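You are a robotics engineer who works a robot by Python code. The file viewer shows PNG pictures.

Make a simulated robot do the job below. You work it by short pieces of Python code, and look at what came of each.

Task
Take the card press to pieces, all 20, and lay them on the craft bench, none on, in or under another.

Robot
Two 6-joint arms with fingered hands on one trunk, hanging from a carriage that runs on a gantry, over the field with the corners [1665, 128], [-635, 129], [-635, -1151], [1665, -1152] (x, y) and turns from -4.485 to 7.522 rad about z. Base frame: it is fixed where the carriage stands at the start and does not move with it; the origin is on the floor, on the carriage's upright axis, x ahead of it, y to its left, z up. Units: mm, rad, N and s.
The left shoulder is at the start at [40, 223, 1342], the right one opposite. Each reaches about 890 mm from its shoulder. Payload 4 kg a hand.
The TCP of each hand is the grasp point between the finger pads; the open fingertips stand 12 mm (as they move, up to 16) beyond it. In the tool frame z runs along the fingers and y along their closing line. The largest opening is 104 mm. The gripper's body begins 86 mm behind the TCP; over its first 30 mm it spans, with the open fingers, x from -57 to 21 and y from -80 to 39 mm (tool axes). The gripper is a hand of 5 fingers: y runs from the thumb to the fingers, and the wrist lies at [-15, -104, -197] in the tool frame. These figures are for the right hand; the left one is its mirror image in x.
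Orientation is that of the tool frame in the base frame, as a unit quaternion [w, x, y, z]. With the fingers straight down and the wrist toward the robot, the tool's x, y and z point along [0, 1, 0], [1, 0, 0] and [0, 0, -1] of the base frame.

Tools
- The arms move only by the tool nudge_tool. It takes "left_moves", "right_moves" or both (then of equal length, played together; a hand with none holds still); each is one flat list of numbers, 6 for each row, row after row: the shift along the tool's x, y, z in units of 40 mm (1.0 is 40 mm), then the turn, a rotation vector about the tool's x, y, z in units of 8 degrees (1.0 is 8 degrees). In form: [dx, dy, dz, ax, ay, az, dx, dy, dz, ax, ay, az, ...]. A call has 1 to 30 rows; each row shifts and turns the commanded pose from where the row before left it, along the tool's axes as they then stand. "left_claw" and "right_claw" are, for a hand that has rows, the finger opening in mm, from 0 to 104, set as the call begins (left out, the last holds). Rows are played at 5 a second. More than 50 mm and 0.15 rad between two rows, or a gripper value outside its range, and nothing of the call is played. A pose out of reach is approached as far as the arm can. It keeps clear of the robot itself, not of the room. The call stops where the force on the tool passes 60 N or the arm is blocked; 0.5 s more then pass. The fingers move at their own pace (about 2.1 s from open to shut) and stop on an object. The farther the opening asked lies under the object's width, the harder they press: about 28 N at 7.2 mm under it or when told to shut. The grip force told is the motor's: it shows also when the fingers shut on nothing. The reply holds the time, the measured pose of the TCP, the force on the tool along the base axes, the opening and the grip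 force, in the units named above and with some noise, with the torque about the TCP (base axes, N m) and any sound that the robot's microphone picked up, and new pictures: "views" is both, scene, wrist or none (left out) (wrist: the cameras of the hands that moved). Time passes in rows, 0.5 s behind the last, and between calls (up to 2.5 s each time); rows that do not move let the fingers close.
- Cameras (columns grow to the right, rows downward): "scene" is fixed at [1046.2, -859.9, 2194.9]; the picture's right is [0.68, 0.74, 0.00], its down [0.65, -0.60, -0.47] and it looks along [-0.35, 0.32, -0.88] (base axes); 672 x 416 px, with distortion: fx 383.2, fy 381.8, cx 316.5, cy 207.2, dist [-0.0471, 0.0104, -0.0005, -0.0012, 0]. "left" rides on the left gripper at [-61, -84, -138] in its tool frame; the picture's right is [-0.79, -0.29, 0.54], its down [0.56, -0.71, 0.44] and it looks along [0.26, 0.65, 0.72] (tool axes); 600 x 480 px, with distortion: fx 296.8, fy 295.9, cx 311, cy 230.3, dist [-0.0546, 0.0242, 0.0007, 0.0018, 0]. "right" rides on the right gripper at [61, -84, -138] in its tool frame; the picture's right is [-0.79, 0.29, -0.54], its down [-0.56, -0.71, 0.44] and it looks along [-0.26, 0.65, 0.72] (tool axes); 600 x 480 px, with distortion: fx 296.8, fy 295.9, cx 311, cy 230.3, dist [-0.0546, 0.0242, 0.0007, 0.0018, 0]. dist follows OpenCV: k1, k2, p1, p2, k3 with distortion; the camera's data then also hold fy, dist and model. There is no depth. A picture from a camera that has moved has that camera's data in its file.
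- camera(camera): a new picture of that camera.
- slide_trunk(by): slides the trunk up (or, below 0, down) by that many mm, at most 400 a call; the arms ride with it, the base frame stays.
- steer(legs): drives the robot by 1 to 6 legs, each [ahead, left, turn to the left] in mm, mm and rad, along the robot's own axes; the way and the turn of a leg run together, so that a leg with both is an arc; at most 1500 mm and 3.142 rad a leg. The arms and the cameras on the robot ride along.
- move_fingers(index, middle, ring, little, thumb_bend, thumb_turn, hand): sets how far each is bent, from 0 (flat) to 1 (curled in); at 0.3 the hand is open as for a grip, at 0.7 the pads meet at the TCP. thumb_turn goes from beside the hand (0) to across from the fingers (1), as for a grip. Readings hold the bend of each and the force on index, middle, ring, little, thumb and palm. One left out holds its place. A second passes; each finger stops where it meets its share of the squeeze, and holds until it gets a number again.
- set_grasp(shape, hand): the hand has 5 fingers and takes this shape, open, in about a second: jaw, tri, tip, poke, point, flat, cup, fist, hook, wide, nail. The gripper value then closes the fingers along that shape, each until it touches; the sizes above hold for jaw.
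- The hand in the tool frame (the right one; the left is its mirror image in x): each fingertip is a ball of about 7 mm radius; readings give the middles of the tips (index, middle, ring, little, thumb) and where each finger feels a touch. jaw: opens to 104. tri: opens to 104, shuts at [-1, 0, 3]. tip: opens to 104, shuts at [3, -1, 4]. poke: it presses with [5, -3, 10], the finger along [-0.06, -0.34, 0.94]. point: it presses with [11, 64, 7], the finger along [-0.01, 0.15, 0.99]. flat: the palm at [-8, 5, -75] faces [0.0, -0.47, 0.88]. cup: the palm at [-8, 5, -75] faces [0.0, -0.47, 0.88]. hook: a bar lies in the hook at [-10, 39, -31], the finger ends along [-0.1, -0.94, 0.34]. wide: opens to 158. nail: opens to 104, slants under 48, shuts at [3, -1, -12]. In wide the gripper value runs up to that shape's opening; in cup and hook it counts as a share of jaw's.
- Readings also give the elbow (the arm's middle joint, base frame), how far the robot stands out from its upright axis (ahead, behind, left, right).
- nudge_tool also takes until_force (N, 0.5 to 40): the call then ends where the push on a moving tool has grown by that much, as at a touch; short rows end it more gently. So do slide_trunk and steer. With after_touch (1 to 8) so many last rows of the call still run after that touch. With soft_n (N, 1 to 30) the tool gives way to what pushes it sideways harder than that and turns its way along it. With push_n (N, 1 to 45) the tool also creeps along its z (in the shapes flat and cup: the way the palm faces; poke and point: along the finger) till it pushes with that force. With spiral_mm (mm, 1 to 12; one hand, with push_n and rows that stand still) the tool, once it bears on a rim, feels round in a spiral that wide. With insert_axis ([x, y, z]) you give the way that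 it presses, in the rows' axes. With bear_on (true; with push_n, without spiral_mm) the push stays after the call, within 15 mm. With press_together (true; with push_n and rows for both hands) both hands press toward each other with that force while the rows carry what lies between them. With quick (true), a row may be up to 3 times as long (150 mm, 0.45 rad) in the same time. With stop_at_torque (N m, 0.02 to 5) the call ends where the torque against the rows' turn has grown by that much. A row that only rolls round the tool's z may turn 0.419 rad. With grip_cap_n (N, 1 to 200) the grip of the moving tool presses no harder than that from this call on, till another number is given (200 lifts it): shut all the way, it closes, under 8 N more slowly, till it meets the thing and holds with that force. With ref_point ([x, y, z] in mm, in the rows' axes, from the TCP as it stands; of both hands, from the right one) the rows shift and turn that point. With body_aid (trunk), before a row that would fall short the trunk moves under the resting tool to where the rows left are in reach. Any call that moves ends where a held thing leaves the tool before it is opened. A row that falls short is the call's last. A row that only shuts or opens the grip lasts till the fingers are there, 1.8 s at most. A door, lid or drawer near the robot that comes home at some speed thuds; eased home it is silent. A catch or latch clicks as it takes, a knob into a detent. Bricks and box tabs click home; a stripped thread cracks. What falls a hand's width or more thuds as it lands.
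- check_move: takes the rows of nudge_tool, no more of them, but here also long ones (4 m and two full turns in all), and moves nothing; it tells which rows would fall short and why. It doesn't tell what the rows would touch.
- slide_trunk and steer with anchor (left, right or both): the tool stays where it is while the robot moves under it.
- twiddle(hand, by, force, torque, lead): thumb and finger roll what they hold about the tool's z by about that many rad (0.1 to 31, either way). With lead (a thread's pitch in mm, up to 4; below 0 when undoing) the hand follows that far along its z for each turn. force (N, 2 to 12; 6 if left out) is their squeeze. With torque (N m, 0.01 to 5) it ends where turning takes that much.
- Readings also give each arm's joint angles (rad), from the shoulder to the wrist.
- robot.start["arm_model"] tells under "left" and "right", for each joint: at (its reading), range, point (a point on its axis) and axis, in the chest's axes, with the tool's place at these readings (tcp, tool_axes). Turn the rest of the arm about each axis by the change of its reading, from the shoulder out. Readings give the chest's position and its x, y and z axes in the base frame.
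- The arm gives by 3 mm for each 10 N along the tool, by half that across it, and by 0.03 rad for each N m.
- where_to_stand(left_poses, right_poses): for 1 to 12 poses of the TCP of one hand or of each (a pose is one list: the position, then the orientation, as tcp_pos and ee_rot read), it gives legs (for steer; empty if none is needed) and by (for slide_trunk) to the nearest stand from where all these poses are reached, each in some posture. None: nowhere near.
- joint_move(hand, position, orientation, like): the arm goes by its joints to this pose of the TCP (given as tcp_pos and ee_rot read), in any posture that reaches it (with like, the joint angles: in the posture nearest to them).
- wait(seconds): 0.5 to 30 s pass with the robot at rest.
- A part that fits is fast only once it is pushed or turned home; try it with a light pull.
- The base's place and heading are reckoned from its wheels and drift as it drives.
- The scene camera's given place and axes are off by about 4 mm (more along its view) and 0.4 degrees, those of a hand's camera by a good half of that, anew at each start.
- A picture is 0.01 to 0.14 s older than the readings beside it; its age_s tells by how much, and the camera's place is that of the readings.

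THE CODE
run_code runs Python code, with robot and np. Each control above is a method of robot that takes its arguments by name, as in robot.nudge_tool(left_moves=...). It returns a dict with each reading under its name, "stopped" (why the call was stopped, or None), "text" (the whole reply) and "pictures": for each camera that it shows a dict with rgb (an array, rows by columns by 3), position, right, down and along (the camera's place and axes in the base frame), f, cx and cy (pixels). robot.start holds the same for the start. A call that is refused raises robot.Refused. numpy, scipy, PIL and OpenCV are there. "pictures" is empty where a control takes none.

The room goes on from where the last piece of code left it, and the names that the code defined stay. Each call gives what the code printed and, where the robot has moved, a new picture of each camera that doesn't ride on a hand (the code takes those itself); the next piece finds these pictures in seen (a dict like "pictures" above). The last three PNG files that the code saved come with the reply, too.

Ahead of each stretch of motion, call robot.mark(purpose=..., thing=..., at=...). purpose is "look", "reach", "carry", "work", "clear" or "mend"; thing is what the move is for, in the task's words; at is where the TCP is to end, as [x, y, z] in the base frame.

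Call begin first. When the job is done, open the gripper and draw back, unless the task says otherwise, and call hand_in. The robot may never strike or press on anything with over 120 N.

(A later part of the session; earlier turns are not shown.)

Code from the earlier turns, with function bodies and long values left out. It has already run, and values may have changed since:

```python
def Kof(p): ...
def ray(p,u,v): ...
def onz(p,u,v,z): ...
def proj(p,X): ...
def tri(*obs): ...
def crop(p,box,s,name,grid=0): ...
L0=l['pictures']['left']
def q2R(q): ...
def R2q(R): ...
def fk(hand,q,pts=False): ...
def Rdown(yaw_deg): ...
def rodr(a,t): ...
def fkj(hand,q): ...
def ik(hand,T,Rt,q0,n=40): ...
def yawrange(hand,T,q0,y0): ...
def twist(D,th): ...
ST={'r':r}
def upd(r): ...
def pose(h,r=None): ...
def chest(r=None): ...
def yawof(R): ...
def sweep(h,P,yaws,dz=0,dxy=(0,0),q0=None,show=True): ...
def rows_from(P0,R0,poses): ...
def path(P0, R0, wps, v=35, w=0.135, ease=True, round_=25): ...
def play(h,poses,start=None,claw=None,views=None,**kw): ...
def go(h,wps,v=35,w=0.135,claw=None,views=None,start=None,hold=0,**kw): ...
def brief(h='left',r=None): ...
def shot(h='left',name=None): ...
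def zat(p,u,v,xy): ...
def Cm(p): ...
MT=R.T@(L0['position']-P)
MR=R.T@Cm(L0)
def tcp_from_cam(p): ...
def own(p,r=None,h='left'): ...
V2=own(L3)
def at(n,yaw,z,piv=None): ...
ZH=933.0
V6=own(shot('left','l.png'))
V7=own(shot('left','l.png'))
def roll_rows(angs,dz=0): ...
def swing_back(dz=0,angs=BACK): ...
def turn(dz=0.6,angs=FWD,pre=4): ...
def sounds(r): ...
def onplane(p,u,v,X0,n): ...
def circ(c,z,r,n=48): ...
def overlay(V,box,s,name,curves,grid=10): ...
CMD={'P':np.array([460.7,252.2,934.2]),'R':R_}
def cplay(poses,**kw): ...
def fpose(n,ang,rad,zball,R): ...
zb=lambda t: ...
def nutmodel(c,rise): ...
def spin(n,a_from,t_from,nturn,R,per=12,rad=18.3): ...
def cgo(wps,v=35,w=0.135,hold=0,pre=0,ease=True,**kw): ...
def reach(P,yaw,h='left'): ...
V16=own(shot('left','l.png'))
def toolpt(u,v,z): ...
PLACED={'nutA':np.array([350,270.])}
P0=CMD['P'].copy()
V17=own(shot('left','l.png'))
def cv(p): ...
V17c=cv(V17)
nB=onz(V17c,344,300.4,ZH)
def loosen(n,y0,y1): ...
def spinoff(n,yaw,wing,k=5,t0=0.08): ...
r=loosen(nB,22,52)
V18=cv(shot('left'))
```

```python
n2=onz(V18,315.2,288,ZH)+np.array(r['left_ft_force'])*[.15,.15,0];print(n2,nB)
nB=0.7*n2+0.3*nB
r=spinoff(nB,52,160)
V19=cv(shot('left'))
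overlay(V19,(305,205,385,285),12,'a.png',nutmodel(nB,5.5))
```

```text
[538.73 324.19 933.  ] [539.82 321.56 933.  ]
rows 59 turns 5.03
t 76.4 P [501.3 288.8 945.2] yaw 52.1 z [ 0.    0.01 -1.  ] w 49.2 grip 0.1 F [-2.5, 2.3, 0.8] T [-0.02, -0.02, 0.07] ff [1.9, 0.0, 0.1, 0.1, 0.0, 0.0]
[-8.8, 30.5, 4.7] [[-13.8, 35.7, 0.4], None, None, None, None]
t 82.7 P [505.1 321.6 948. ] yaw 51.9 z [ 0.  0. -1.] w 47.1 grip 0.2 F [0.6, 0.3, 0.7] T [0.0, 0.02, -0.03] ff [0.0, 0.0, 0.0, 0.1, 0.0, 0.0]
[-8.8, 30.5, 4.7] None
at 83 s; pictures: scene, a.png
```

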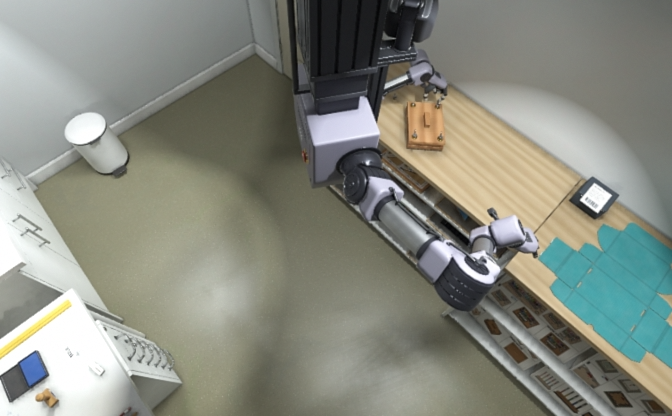

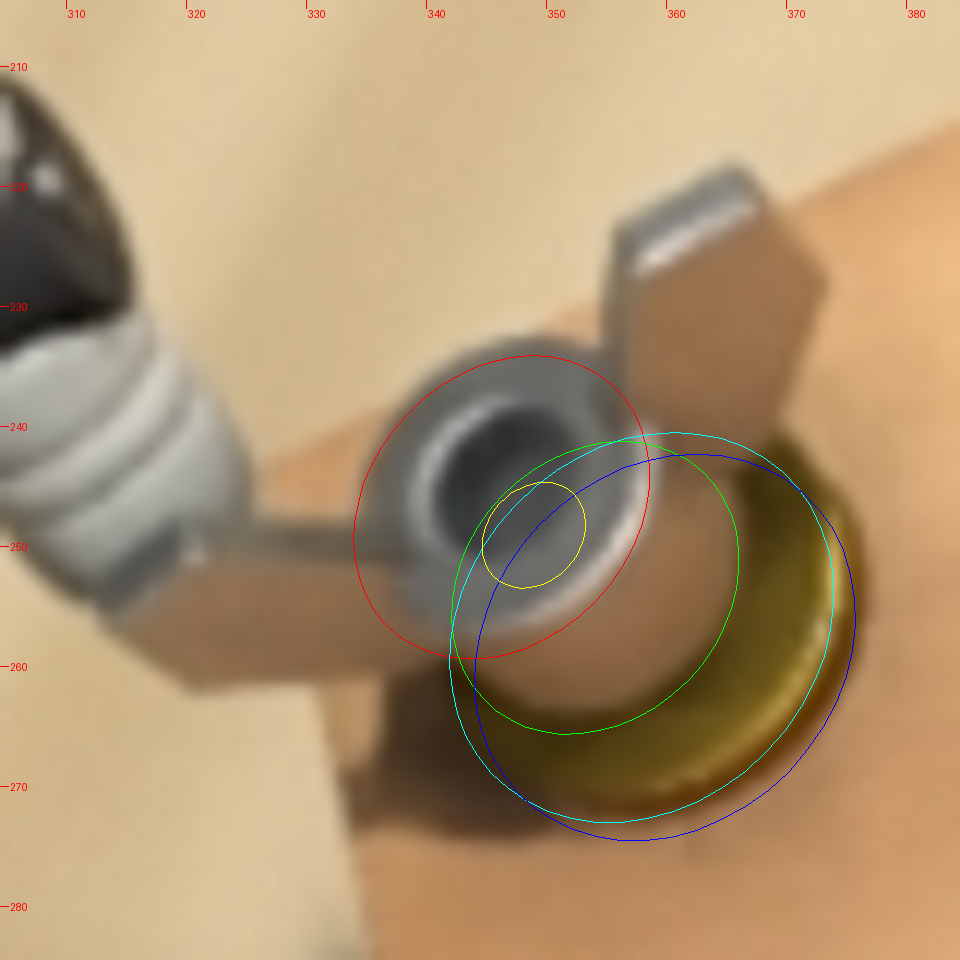

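```python
def takenut(n,yaw):
    robot.mark(purpose='reach',thing='wing nut',at=[float(x) for x in at(n,yaw,937.5)[0]])
    r=cgo([at(n,yaw,937.5)],v=14)
    r=cplay([(CMD['P'],CMD['R'])]*3,claw=0,grip_cap_n=10);brief();print(r.get('left_touch'))
    robot.mark(purpose='carry',thing='wing nut',at=[float(x) for x in at(n,yaw,955)[0]])
    r=cgo([at(n,yaw,955)],v=5,until_force=3.0);brief()
    return r
n2=onz(V19,346.7,244.8,ZH+5.5);print(n2,nB);nB=n2
r=takenut(nB,52)
if not r.get('stopped') and r['left_width']>7:
    sl=np.array([350,340.])
    robot.mark(purpose='carry',thing='wing nut',at=[350,340,872])
    r=cgo([at([515,326],51,960),at([420,336],45,945),at([360,340],42,905),at(sl,42,882)],v=35);brief()
    V20=cv(shot('left','l.png'))
    r=cgo([at(sl,42,866)],v=4,until_force=2.0);brief()
```

```text
[540.24 323.53 938.5 ] [539.06 323.4  933.  ]
t 86.4 P [538.  324.7 937.9] yaw 52.0 z [ 0.    0.01 -1.  ] w 9.9 grip 4.6 F [1.7, 1.2, 0.0] T [0.03, -0.04, 0.03] ff [6.0, 0.0, 0.0, 0.0, 3.8, 0.1]
[[-5.0, 5.8, 5.5], None, None, None, [-2.3, -10.1, 2.2]]
t 87.9 P [536.4 324.1 955.9] yaw 52.0 z [ 0.    0.01 -1.  ] w 9.1 grip 3.6 F [-0.2, -0.5, -0.5] T [0.02, -0.02, 0.05] ff [4.6, 0.1, 0.1, 0.0, 4.6, 0.1]
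t 89.9 P [347.4 341.1 881.1] yaw 42.1 z [ 0.01  0.01 -1.  ] w 8.3 grip 4.3 F [-0.8, -0.5, -0.1] T [-0.01, 0.0, 0.02] ff [4.6, 0.1, 0.0, 0.0, 4.6, 0.1]
STOPPED: stopped in row 5 (left hand): the force on the tool changed by as much as was asked; the commanded pose now lies on the row's line, as far along as the tool got
t 91.3 P [346.7 342.7 872.4] yaw 42.1 z [ 0.01  0.01 -1.  ] w 8.9 grip 6.0 F [-0.4, -0.9, 1.6] T [0.0, -0.03, -0.02] ff [7.4, 0.0, 0.1, 0.0, 6.3, 0.1]
at 91 s; pictures: scene, l.png
```

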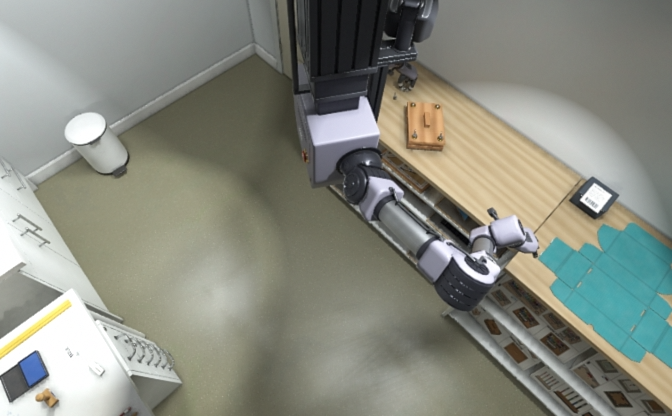

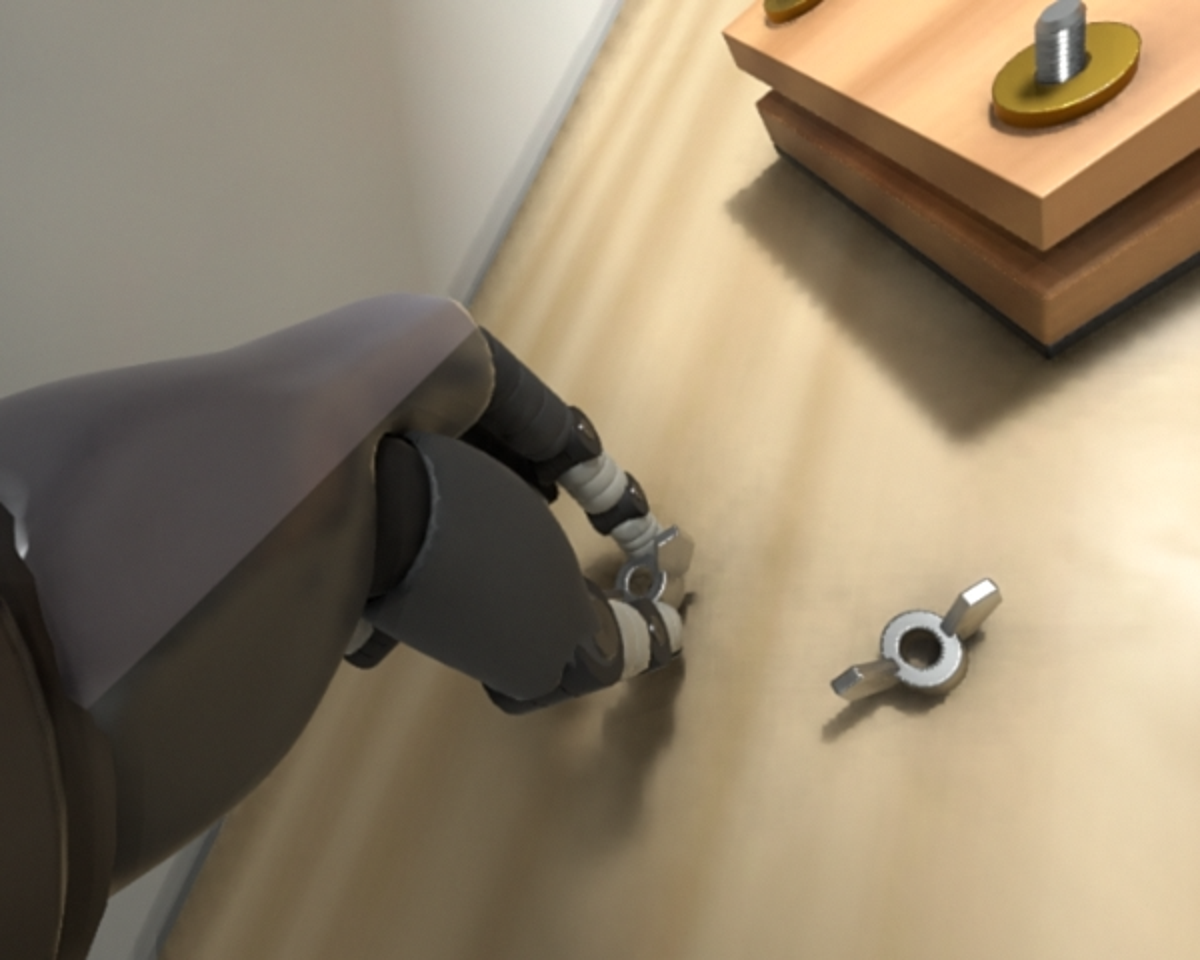

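```python
nD=np.array([575,120.5,0]);nC=np.array([659.5,193,0])
for nm,n in (('D',nD),('C',nC)):
    for yaw in (22,32,42,52):
        print(nm,yaw,max(reach(fpose(n,a,19,942,Rdown(yaw))[0],yaw)[0] for a in range(0,360,45)),reach(at(n,yaw,932)[0],yaw),reach(at(n,yaw,965)[0],yaw)[0])
```

```text
D 22 0.0 (0.0, array([-0.03,  0.03,  2.2 ,  0.41, -1.63, -0.51])) 0.0
D 32 0.0 (0.0, array([-0.05, -0.05,  2.22,  0.24, -1.58, -0.43])) 0.0
D 42 0.0 (0.0, array([-0.07, -0.15,  2.22,  0.07, -1.54, -0.35])) 0.0
D 52 0.0 (0.0, array([-0.08, -0.24,  2.21, -0.1 , -1.48, -0.26])) 0.0
C 22 0.0 (0.0, array([ 0.26, -0.11,  1.84,  0.28, -1.57, -0.59])) 0.0
C 32 0.0 (0.0, array([ 0.24, -0.16,  1.86,  0.13, -1.52, -0.46])) 0.0
C 42 0.0 (0.0, array([ 0.21, -0.22,  1.86, -0.02, -1.46, -0.34])) 0.0
C 52 0.0 (0.0, array([ 0.19, -0.29,  1.85, -0.18, -1.4 , -0.2 ])) 0.0
at 91 s; pictures: none, as the robot has not moved
```

```python
def release(thing,claw=34,up=30,pre=2):
    P0=CMD['P'].copy();robot.mark(purpose='clear',thing=thing,at=[float(x) for x in P0+[0,0,up]])
    return cgo([(P0+[0,0,up],CMD['R'])],pre=pre,claw=claw,v=25,ease=False)
def leave_to(thing,wps,claw=34,up=30,pre=2,v=38,**kw):
    # let go, rise and flow on to the next thing in one call
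    P0=CMD['P'].copy();robot.mark(purpose='reach',thing=thing,at=[float(x) for x in wps[-1][0]])
    return cgo([(P0+[0,0,up],CMD['R'])]+wps,pre=pre,claw=claw,v=v,**kw)
PLACED['nutB']=np.array([350,340.])
r=leave_to('wing nut',[at([385,290],38,962),at([520,160],26,975),at(nD,22,960)]);brief()
V21=cv(shot('left','l.png'));crop(V21,(290,240,390,340),9,'a.png',10)
```

```text
t 95.7 P [574.5 123.9 961.2] yaw 21.9 z [-0.01 -0.   -1.  ] w 35.4 grip 0.0 F [0.0, 1.3, -0.4] T [0.0, 0.05, 0.0] ff [0.0, 0.0, 0.1, 0.1, 0.0, 0.0]
at 96 s; pictures: scene, l.png, a.png
```

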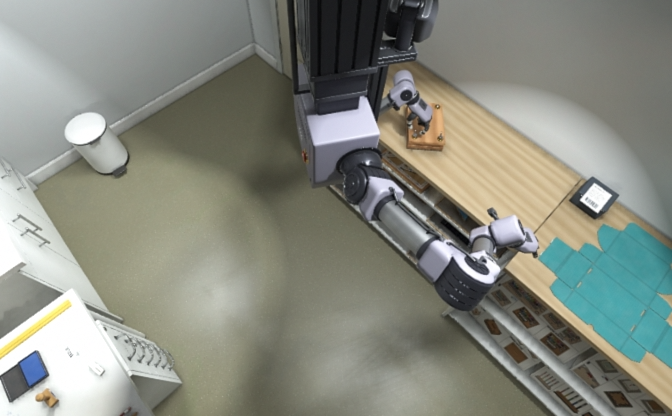

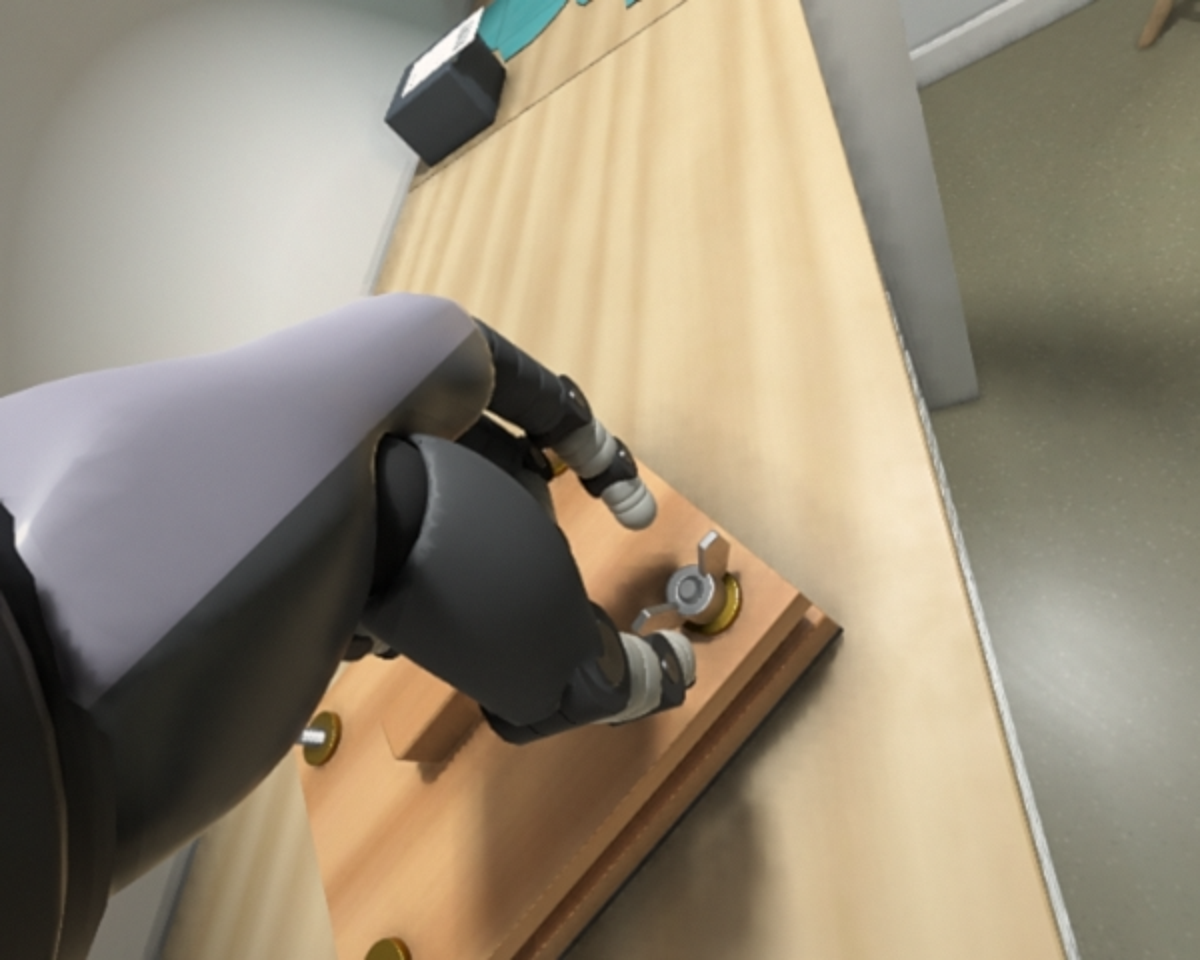

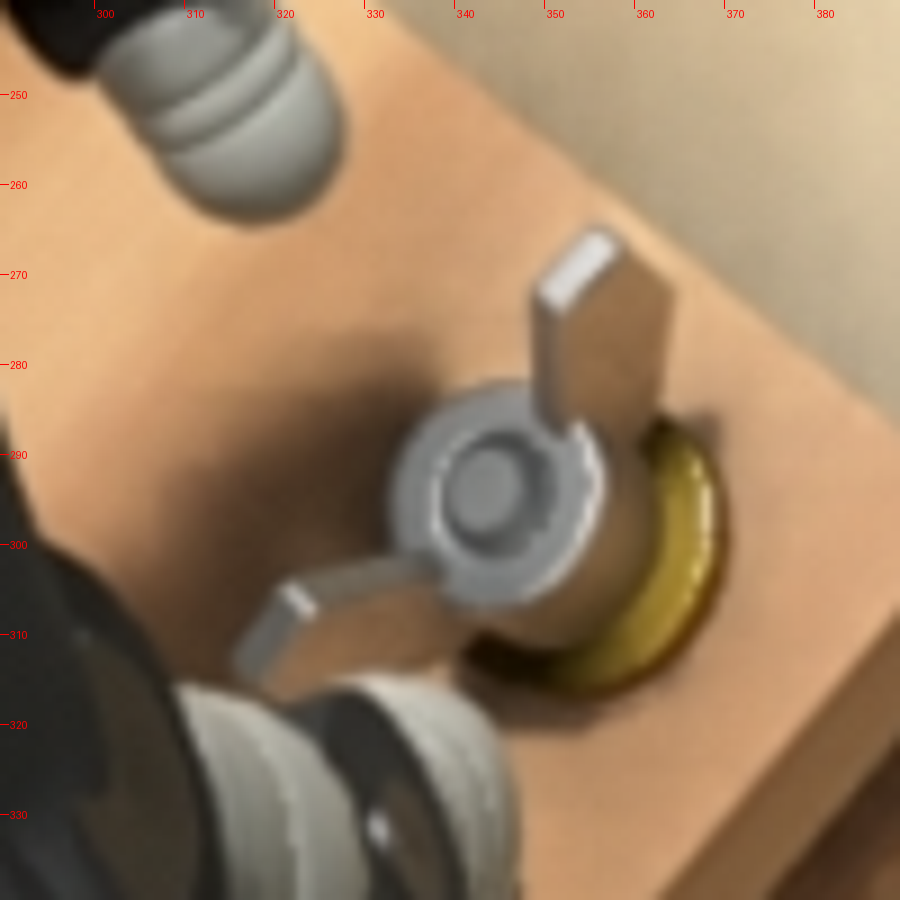

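```python
nD=onz(V21,344.9,294.5,ZH);print(nD,CMD['P'])
chk=path(CMD['P'],CMD['R'],[at(nD,52,932.5)])+[fpose(nD,a,19,942,Rdown(52)) for a in range(0,360,30)]
print(robot.check_move(left_moves=rows_from(CMD['P'],CMD['R'],chk))['text'][:100])
r=loosen(nD,22,52)
V22=cv(shot('left'));crop(V22,(270,220,390,350),7,'b.png',10)
```

```text
[577.98 119.02 933.  ] [573.23 123.56 960.  ]
left hand would fall short: row 5, 6, 17 (row 5: the arm would meet the robot's body; short by 4.0 m
t 96.8 P [576.3 122.1 933.5] yaw 22.0 z [-0.01 -0.   -1.  ] w 35.4 grip 0.1 F [0.4, 0.5, 0.2] T [0.0, -0.03, 0.03] ff [0.0, 0.0, 0.0, 0.0, 0.0, 0.0]
t 100.0 P [577.5 120.6 934. ] yaw 45.4 z [-0. -0. -1.] w 10.8 grip 13.8 F [2.7, 0.4, 0.1] T [0.02, -0.04, -0.04] ff [15.8, 0.0, 0.1, 0.0, 12.6, 0.0]
[[-6.4, 11.2, 4.2], [9.9, -2.0, -58.7], [26.7, -4.8, -65.7], [42.7, -7.4, -71.3], [1.9, -11.2, 1.7]] [[-4.7, 7.6, 4.0], None, None, None, [1.6, -7.0, 1.9]]
at 100 s; pictures: scene, b.png
```

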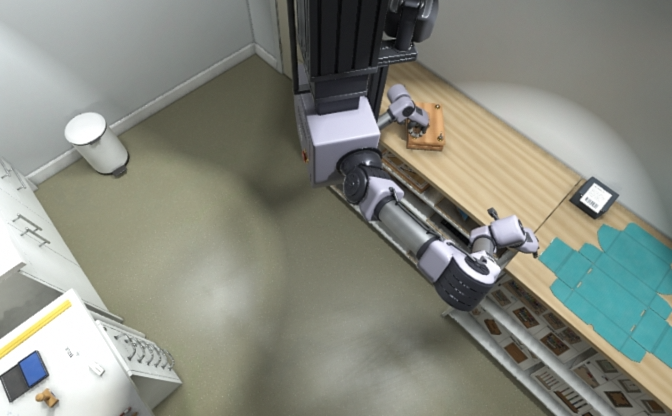

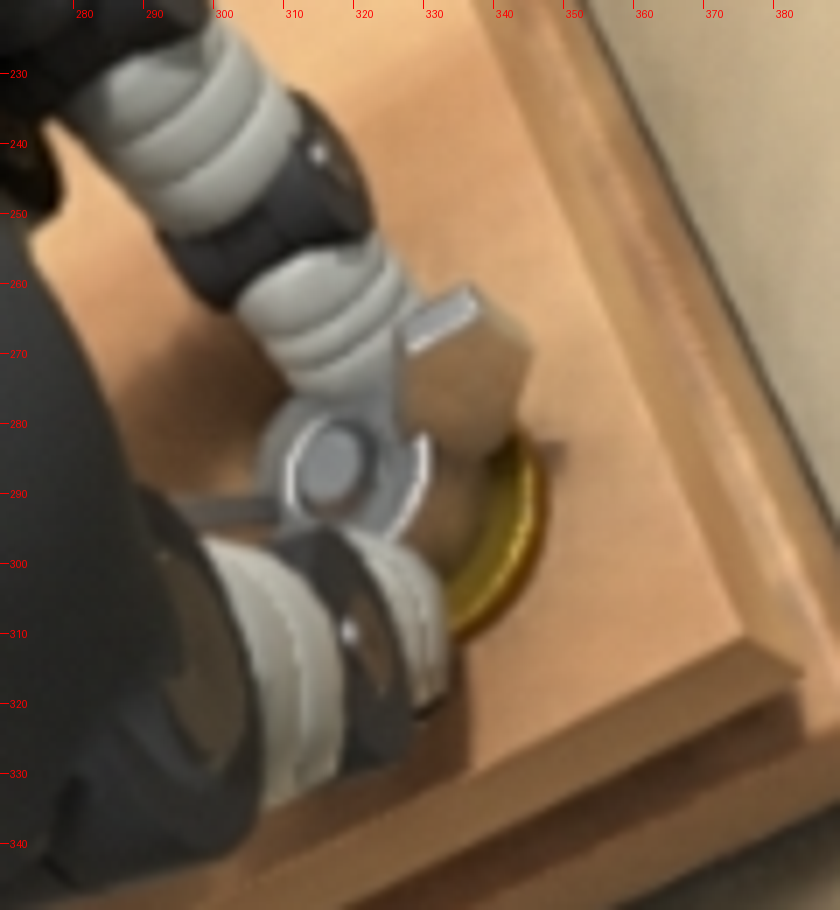

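```python
print(ST['r']['text'][:1500])
c,C=chest()
for sh in (80,110,140):
    d=-sh*C[:2,1]
    print(sh)
    for nm,n,z,yaws in (('D',nD,933,[45,65,85,105,120]),('C',nC,933,[20,45,65,85,105]),('slot',[350,200],872,[20,45,70]),('slot',[350,130],872,[20,45,70]),('slot',[285,270],872,[20,45,70]),('slot',[285,340],872,[20,45,70]),('slot',[420,400],872,[20,45,70])):
        res=sweep('left',[n[0],n[1],z],yaws,0,d,show=False);print('  ',nm,n[:2],[(y,round(res[i][0][1],2),round(res[i][1])) for i,y in enumerate(yaws)])
```

```text
time_s: 100.0
left_tcp_pos: [577.5, 120.6, 934.0]
left_ee_rot: [0.0, 0.379, 0.925, -0.001]
left_ft_force: [2.7, 0.4, 0.1]
left_wrist_torque: [0.02, -0.04, -0.04]
left_width: 10.8
left_finger_force: 13.8
left_shape: tip
left_bend: [0.66, 1.0, 1.0, 1.0, 0.66, 1.0]
left_finger forces: [15.8, 0.0, 0.1, 0.0, 12.6, 0.0]
left_fingertips: [[-6.4, 11.2, 4.2], [9.9, -2.0, -58.7], [26.7, -4.8, -65.7], [42.7, -7.4, -71.3], [1.9, -11.2, 1.7]]
left_touch: [[-4.7, 7.6, 4.0], -, -, -, [1.6, -7.0, 1.9]]
left_joint angles: [-0.068, -0.206, 0.0, 2.215, -0.009, -1.531, -0.335]
left_elbow: [433.9, -228.0, 1002.9]
left hand out of reach, approached as far as the arm can: row 8 (row 8: the arm would meet the robot's body; short by 1.0 mm and 0.122 rad)
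right_tcp_pos: [1124.9, -117.4, 1087.0]
right_ee_rot: [0.0, 0.259, 0.966, 0.0]
right_ft_force: [-0.3, 0.2, 0.1]
right_wrist_torque: [-0.02, 0.0, -0.01]
right_width: 103.5
right_finger_force: 0.0
right_shape: jaw
right_bend: [0.3, 0.3, 0.3, 0.3, 0.3, 0.98]
right_finger forces: [0.0, 0.0, 0.1, 0.0, 0.0, 0.0]
right_fingertips: [[11.2, 57.8, 2.5], [-10.6, 58.5, 3.7], [-31.0, 59.6, 0.0], [-55.1, 54.7, -18.1], [-0.3, -58.6, 2.3]]
right_joint angles: [-0.565, 1.991, 0.0, 2.197, 0.639, -0.569, 1.457]
right_elbow: [1081.2, -493.6, 1446.4]
left joints allow a turn about the tool's z of: [1.222, 0.0]
trunk travel left (down, up): [-675.0, 125.0]
robot x, y, heading: [545.7, -347.7, 1.046]
stands out: [563.0, 94.0, 290.0, 618.0]
chest position: [546.4, -344.7, 1
80
   D [577.98 119.02] [(45, np.float64(0.24), 0), (65, np.float64(0.03), 0), (85, np.float64(-0.14), 0), (105, np.float64(-0.25), 0), (120, np.float64(-0.3), 0)]
   C [659.5 193. ] [(20, np.float64(0.17), 0), (45, np.float64(0.03), 0), (65, np.float64(-0.1), 0), (85, np.float64(-0.21), 0), (105, np.float64(-0.27), 0)]
   slot [350, 200] [(20, np.float64(1.21), 0), (45, np.float64(1.24), 0), (70, np.float64(1.07), 0)]
   slot [350, 130] [(20, np.float64(1.44), 0), (45, np.float64(1.38), 26), (70, np.float64(1.25), 15)]
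   slot [285, 270] [(20, np.float64(1.04), 0), (45, np.float64(1.14), 0), (70, np.float64(1.1), 0)]
   slot [285, 340] [(20, np.float64(0.82), 17), (45, np.float64(0.91), 0), (70, np.float64(0.9), 0)]
   slot [420, 400] [(20, np.float64(0.58), 38), (45, np.float64(0.61), 0), (70, np.float64(0.56), 0)]
110
   D [577.98 119.02] [(45, np.float64(0.41), 0), (65, np.float64(0.2), 0), (85, np.float64(0.0), 0), (105, np.float64(-0.12), 0), (120, np.float64(-0.18), 0)]
   C [659.5 193. ] [(20, np.float64(0.27), 0), (45, np.float64(0.14), 0), (65, np.float64(0.01), 0), (85, np.float64(-0.11), 0), (105, np.float64(-0.19), 0)]
   slot [350, 200] [(20, np.float64(1.2), 0), (45, np.float64(1.3), 0), (70, np.float64(1.15), 0)]
   slot [350, 130] [(20, np.float64(1.47), 0), (45, np.float64(1.38), 34), (70, np.float64(1.26), 25)]
   slot [285, 270] [(20, np.float64(1.0), 0), (45, np.float64(1.12), 0), (70, np.float64(1.11), 0)]
   slot [285, 340] [(20, np.float64(0.79), 61), (45, np.float64(0.89), 0), (70, np.float64(0.91), 0)]
   slot [420, 400] [(20, np.float64(0.62), 68), (45, np.float64(0.62), 0), (70, np.float64(0.59), 0)]
140
   D [577.98 119.02] [(45, np.float64(0.59), 0), (65, np.float64(0.37), 0), (85, np.float64(0.16), 0), (105, np.float64(0.01), 0), (120, np.float64(-0.06), 0)]
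   C [659.5 193. ] [(20, np.float64(0.37), 0), (45, np.float64(0.25), 0), (65, np.float64(0.11), 0), (85, np.float64(-0.01), 0), (105, np.float64(-0.1), 0)]
   slot [350, 200] [(20, np.float64(1.87), 109), (45, np.float64(1.81), 4), (70, np.float64(1.97), 0)]
   slot [350, 130] [(20, np.float64(1.29), 0), (45, np.float64(1.34), 44), (70, np.float64(1.44), 24)]
   slot [285, 270] [(20, np.float64(1.99), 180), (45, np.float64(2.02), 90), (70, np.float64(1.98), 102)]
   slot [285, 340] [(20, np.float64(0.84), 116), (45, np.float64(0.88), 23), (70, np.float64(0.9), 0)]
   slot [420, 400] [(20, np.float64(0.64), 101), (45, np.float64(0.64), 36), (70, np.float64(0.61), 0)]
at 100 s; pictures: none, as the robot has not moved
```

```python
robot.mark(purpose='work',thing='wing nut',at=[577,121,933])
r=upd(robot.steer(legs=[[0,-100,0]],anchor='left'));brief();print(r['left_fingertips'],r.get('left_touch'),r['robot x, y, heading'],r['left_joint angles'])
CMD['P'],CMD['R']=pose('left')
V23=cv(shot('left'));crop(V23,(270,220,390,350),7,'b.png',10)
```

```text
t 102.5 P [576.1 120.9 933.9] yaw 45.6 z [ 0. -0. -1.] w 11.2 grip 14.2 F [3.6, 1.4, 1.1] T [0.03, -0.04, -0.02] ff [15.8, 0.1, 0.0, 0.1, 11.6, 0.0]
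[[-7.7, 12.3, 4.6], [9.9, -2.0, -58.7], [26.7, -4.8, -65.7], [42.7, -7.4, -71.3], [0.1, -11.3, 1.8]] [[-4.7, 9.3, 4.4], None, None, None, [-0.5, -5.6, 1.8]] [632.4, -394.4, 1.052] [-0.148, 0.361, 0.0, 2.224, 0.408, -1.388, -0.01]
at 102 s; pictures: scene, b.png
```

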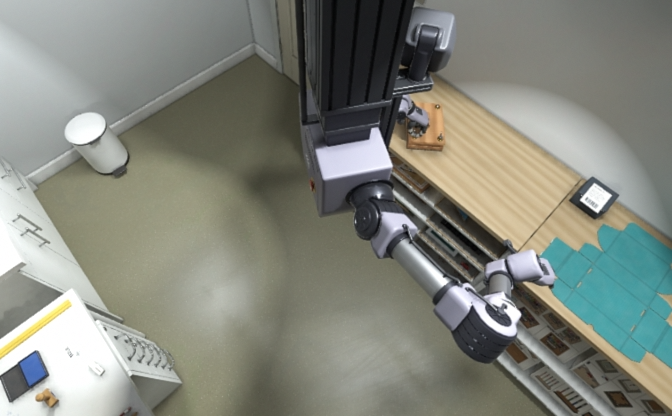

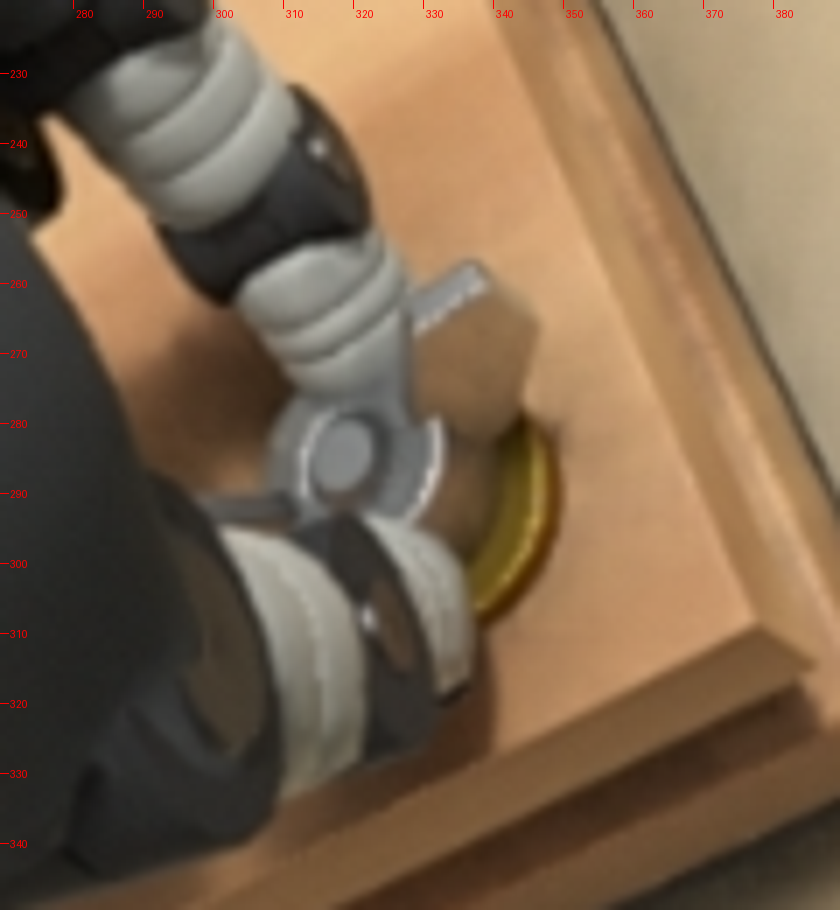

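```python
nD=onz(V23,319.8,284.7,ZH);print(nD)
y0=yawof(CMD['R']);piv=CMD['R'].T@(np.array([nD[0],nD[1],CMD['P'][2]])-CMD['P']);print(piv)
z=CMD['P'][2]
ps=[(CMD['P'],CMD['R'])]*2+[at(nD,y,z,piv) for y in np.linspace(y0,y0+38,6)[1:]]
r=cplay(ps,claw=0,grip_cap_n=25);brief();print(r['left_fingertips'],r.get('left_touch'));print([l for l in r['text'].split('\n') if 'reach' in l or 'sound' in l])
V24=cv(shot('left','l.png'));crop(V24,(270,220,390,350),7,'b.png',10)
```

```text
[580.09 120.73 933.  ]
[-2.97  2.67  0.  ]
t 104.3 P [576.2 118.8 932.5] yaw 83.6 z [-0.  0. -1.] w 9.3 grip 25.3 F [2.0, 1.8, 0.2] T [0.08, -0.04, -0.02] ff [25.9, 0.1, 0.1, 0.0, 22.5, 0.0]
[[-5.8, 12.4, 3.7], [9.9, -2.0, -58.7], [26.7, -4.8, -65.7], [42.7, -7.4, -71.3], [0.9, -10.6, 1.5]] [[-4.9, 8.2, 3.8], None, None, None, [-0.1, -7.6, 1.4]]
[]
at 104 s; pictures: scene, l.png, b.png
```

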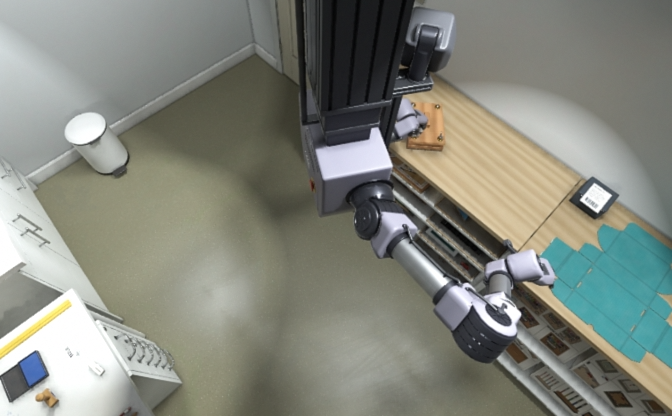

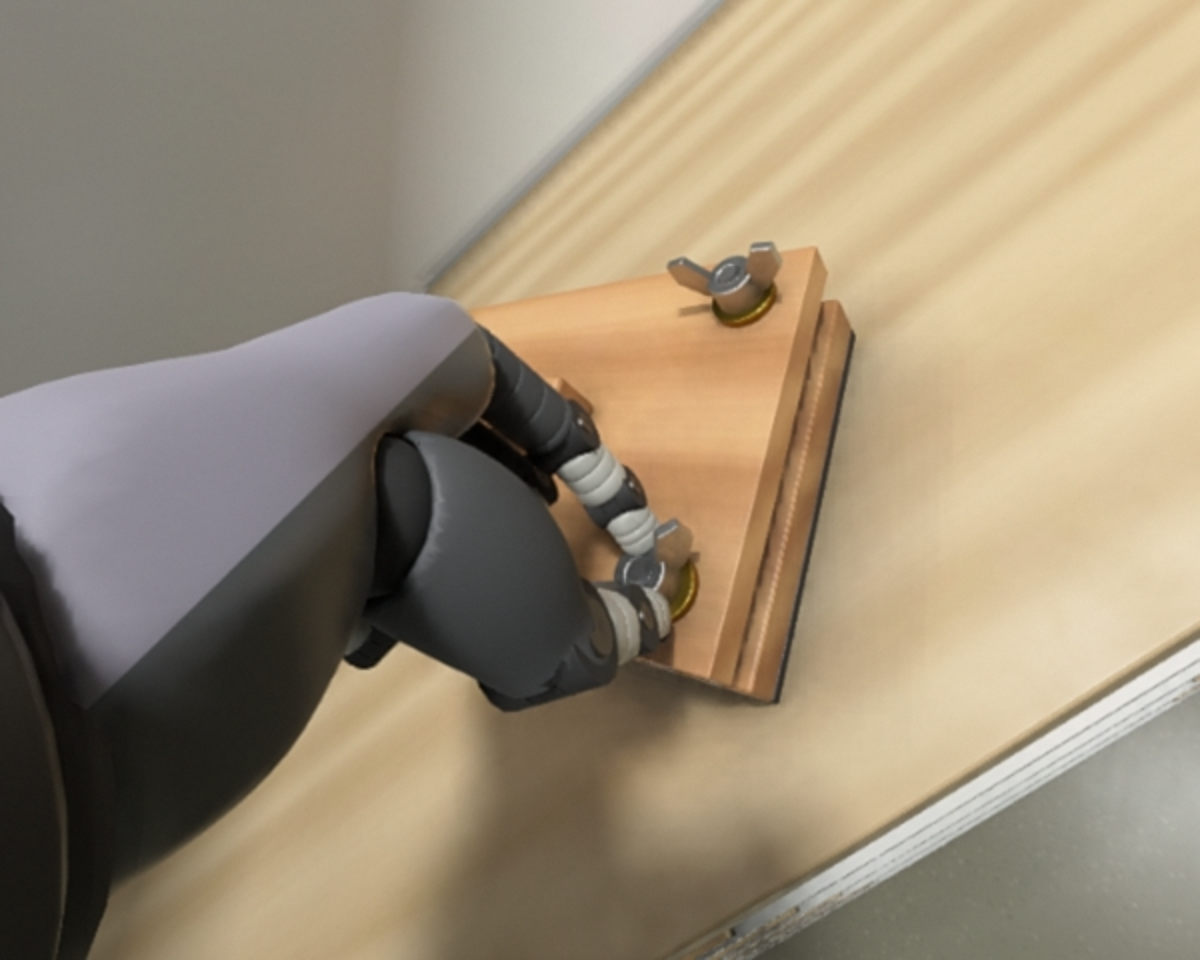

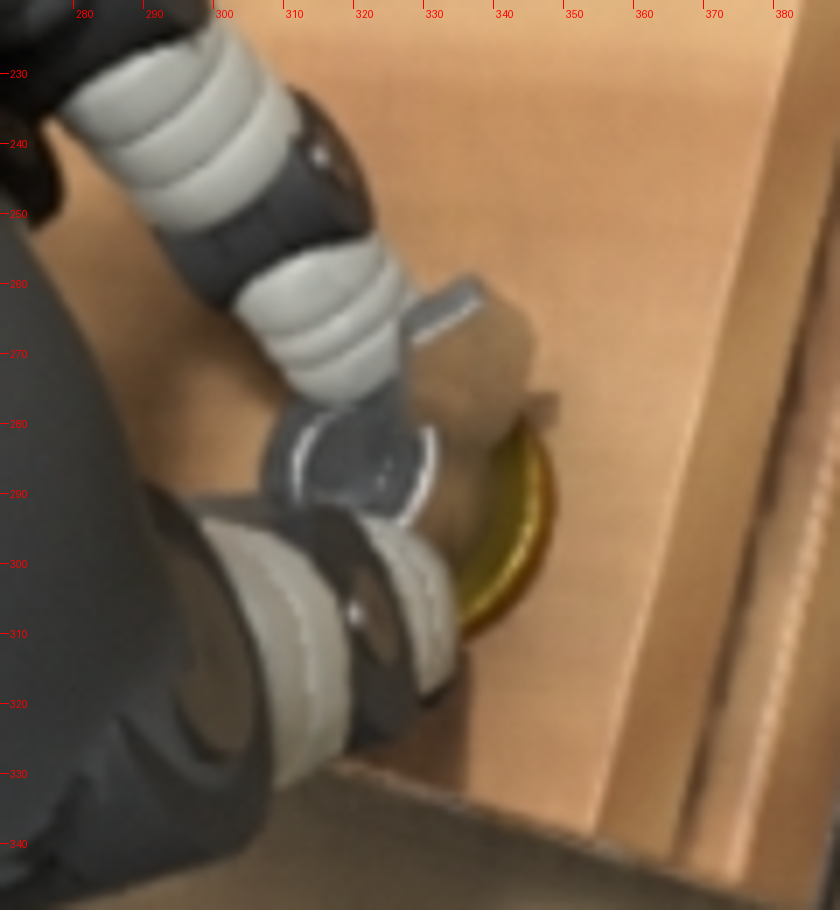

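```python
nD=onz(V24,319.2,286.3,ZH)+np.array(r['left_ft_force'])*[.15,.15,0];print(nD)
yD=yawof(CMD['R'])
def ok(poses):
    t=robot.check_move(left_moves=rows_from(CMD['P'],CMD['R'],poses[:30]))['text'].split('\n')[0];print(t);return t.startswith('every row')
if ok([fpose(nD,a,19,942,Rdown(yD)) for a in range(90,450,30)]):
    r=spinoff(nD,yD,173,t0=0.11)
    V25=cv(shot('left'))
    overlay(V25,(305,205,385,285),12,'a.png',nutmodel(nD,5.5))
```

```text
[579.61 120.39 933.  ]
every row is in reach
rows 60 turns 5.111635087520454
t 112.1 P [557.3  75.1 945.3] yaw 83.5 z [-0. -0. -1.] w 44.0 grip 0.0 F [-1.0, 1.4, 0.3] T [0.0, -0.03, 0.05] ff [1.7, 0.0, 0.0, 0.1, 0.0, 0.1]
[-8.3, 27.0, 4.4] [[-13.8, 29.2, 0.2], None, None, None, None]
t 118.5 P [550.9  99.9 946.9] yaw 83.6 z [-0. -0. -1.] w 48.1 grip 0.1 F [0.3, -0.8, -0.1] T [0.01, 0.03, 0.04] ff [0.0, 0.0, 0.0, 0.0, 0.0, 0.0]
[-7.8, 29.4, 4.1] None
at 119 s; pictures: scene, a.png
```

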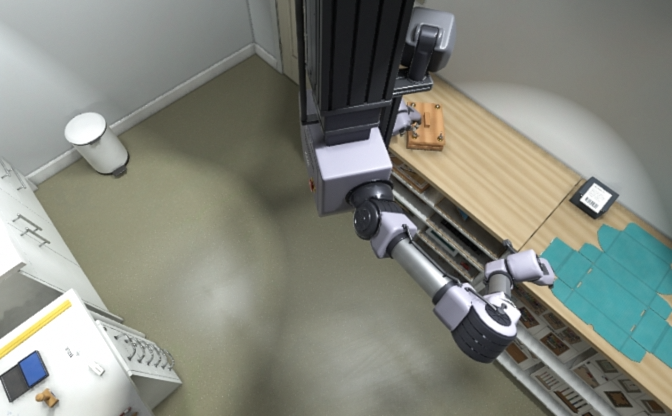

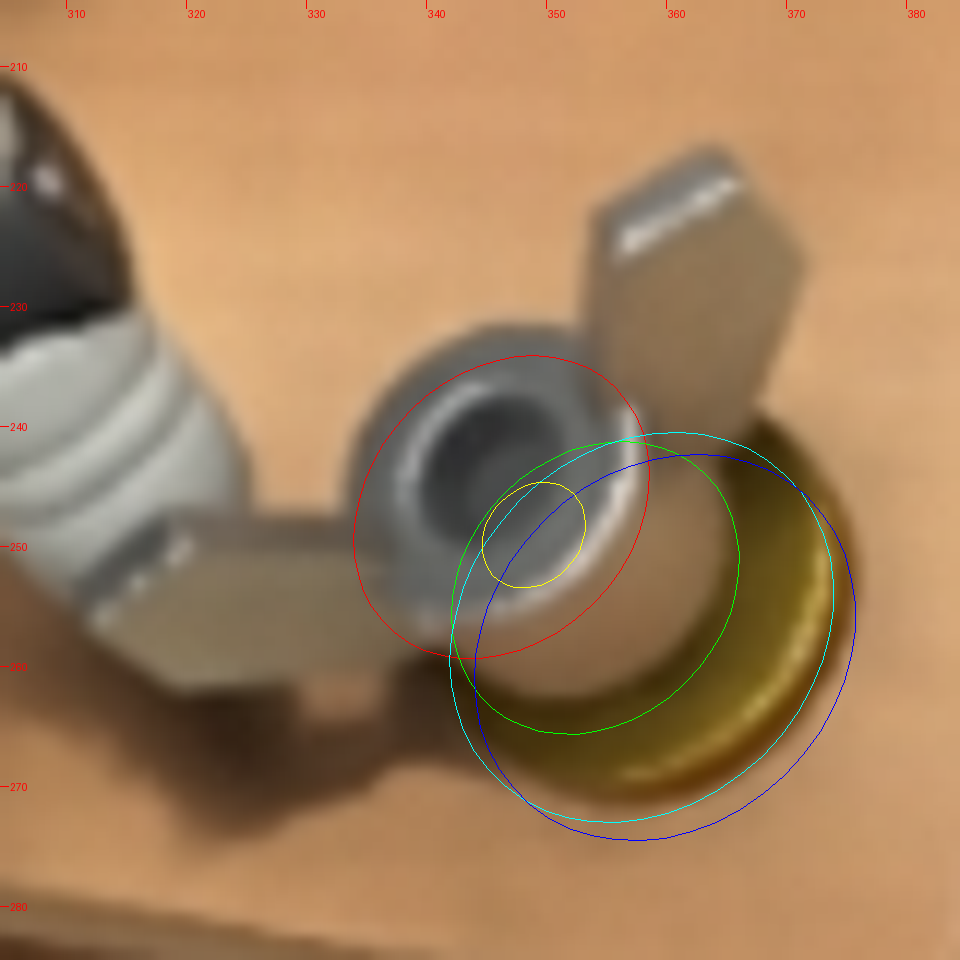

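```python
n2=onz(V25,345.3,243.8,ZH+5.5);print(n2,nD);nD=0.4*n2+0.6*nD
r=takenut(nD,yD)
if not r.get('stopped') and r['left_width']>7:
    sl=np.array([350,200.])
    wps=[at([545,128],80,958),at([420,175],60,935),at([360,197],45,900),at(sl,42,882)]
    if ok(path(CMD['P'],CMD['R'],wps+[at(sl,42,868)])):
        robot.mark(purpose='carry',thing='wing nut',at=[350,200,872])
        r=cgo(wps,v=35);brief()
        V26=cv(shot('left','l.png'))
        r=cgo([at(sl,42,866)],v=4,until_force=2.0);brief();print(r['left_joint angles'])
```

```text
[580.18 122.4  938.5 ] [579.61 120.39 933.  ]
t 122.5 P [576.1 121.8 936.9] yaw 83.6 z [-0. -0. -1.] w 10.3 grip 9.6 F [1.9, 2.6, -0.6] T [0.0, 0.0, 0.03] ff [10.5, 0.0, 0.1, 0.0, 7.9, 0.0]
[[-5.2, 5.8, 4.2], None, None, None, [0.0, -10.6, 1.3]]
t 123.9 P [575.7 121.  954.7] yaw 83.6 z [-0. -0. -1.] w 10.3 grip 10.7 F [-0.4, 1.2, -0.8] T [0.01, 0.05, 0.0] ff [9.1, 0.0, 0.1, 0.0, 9.2, 0.1]
left hand would fall short: row 5, 6, 7, 8 (row 5: the arm can't take that pose from this posture; short by 6.0 mm and 0.017 rad; another posture of the arm reaches the last pose; with body_aid the robot looks for a place from which the rows are in reach)
at 124 s; pictures: scene
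```

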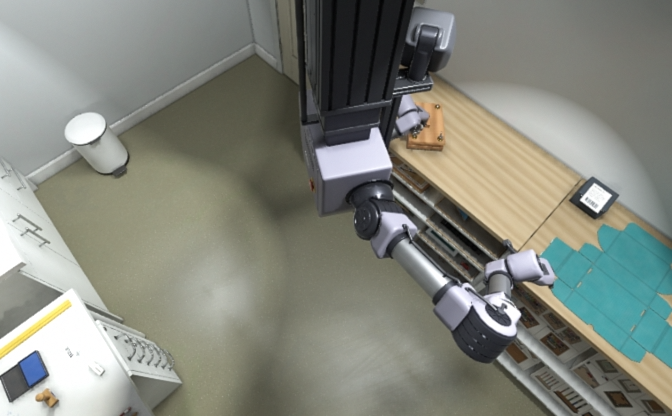

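```python
for sl,yw in (([350,200],90),([350,200],105),([410,160],90),([420,140],84)):
    wps=[at([545,122],yD,958),at([sl[0]+60,sl[1]-25],yw,925),at([sl[0]+8,sl[1]-3],yw,897),at(sl,yw,882)]
    print(sl,yw,end=' ');ok(path(CMD['P'],CMD['R'],wps+[at(sl,yw,868)]))
```

```text
[350, 200] 90 every row is in reach
[350, 200] 105 every row is in reach
[410, 160] 90 every row is in reach
[420, 140] 84 every row is in reach
at 124 s; pictures: scene
```

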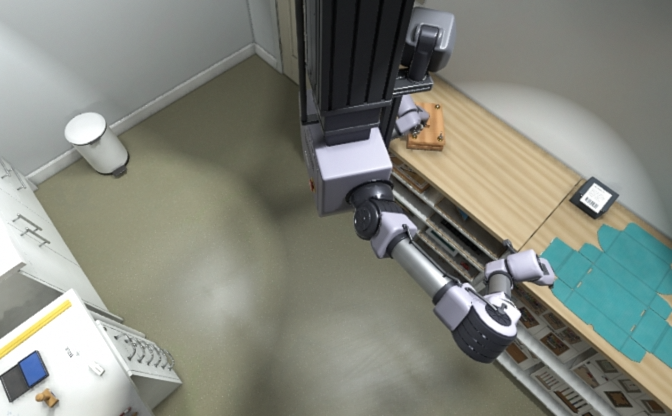

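```python
sl=[350,200];yw=90
robot.mark(purpose='carry',thing='wing nut',at=[350,200,872])
r=cgo([at([545,122],yD,958),at([sl[0]+60,sl[1]-25],yw,925),at([sl[0]+8,sl[1]-3],yw,897),at(sl,yw,882)],v=35);brief()
r=cgo([at(sl,yw,866)],v=4,until_force=2.0);brief();print(r['left_joint angles'])
V26=cv(shot('left'));crop(V26,(0,0,600,480),1.5,'b.png')
PLACED['nutD']=np.array(sl)
nC=onz(V24,364.5,136.5,ZH);print(nC)
wps=[at([440,185],85,950),at([520,180],70,975),at([630,192],46,975),at(nC,42,960)]
if r.get('stopped') and ok(path(CMD['P'],CMD['R'],[(CMD['P']+[0,0,30],CMD['R'])]+wps+[at(nC,42,932),at(nC,75,932)],v=45,w=.3)):
    r=leave_to('wing nut',wps);brief()
    V27=cv(shot('left','l.png'));crop(V27,(290,240,390,340),9,'a.png',10)
```

```text
t 126.2 P [345.7 199.1 879.7] yaw 89.9 z [ 0.  0. -1.] w 10.4 grip 10.5 F [-1.2, 0.6, 0.3] T [0.0, -0.01, 0.01] ff [9.3, 0.0, 0.0, 0.0, 9.3, 0.0]
STOPPED: stopped in row 4 (left hand): the force on the tool changed by as much as was asked; the commanded pose now lies on the row's line, as far along as the tool got
t 127.5 P [345.2 199.5 871.9] yaw 89.9 z [ 0.  0. -1.] w 10.7 grip 9.7 F [-0.8, 0.2, 0.0] T [-0.03, 0.01, -0.01] ff [10.2, 0.1, 0.1, 0.0, 9.7, 0.0]
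[-0.531, 0.981, 0.0, 1.859, 0.253, -0.819, 1.115]
[659.55 193.85 933.  ]
every row is in reach
t 131.8 P [658.8 194.8 961.4] yaw 41.7 z [-0. -0. -1.] w 35.7 grip 0.0 F [0.6, -0.2, 0.1] T [0.03, 0.0, 0.0] ff [0.0, 0.0, 0.0, 0.1, 0.1, 0.0]
at 132 s; pictures: scene, b.png, l.png, a.png
```

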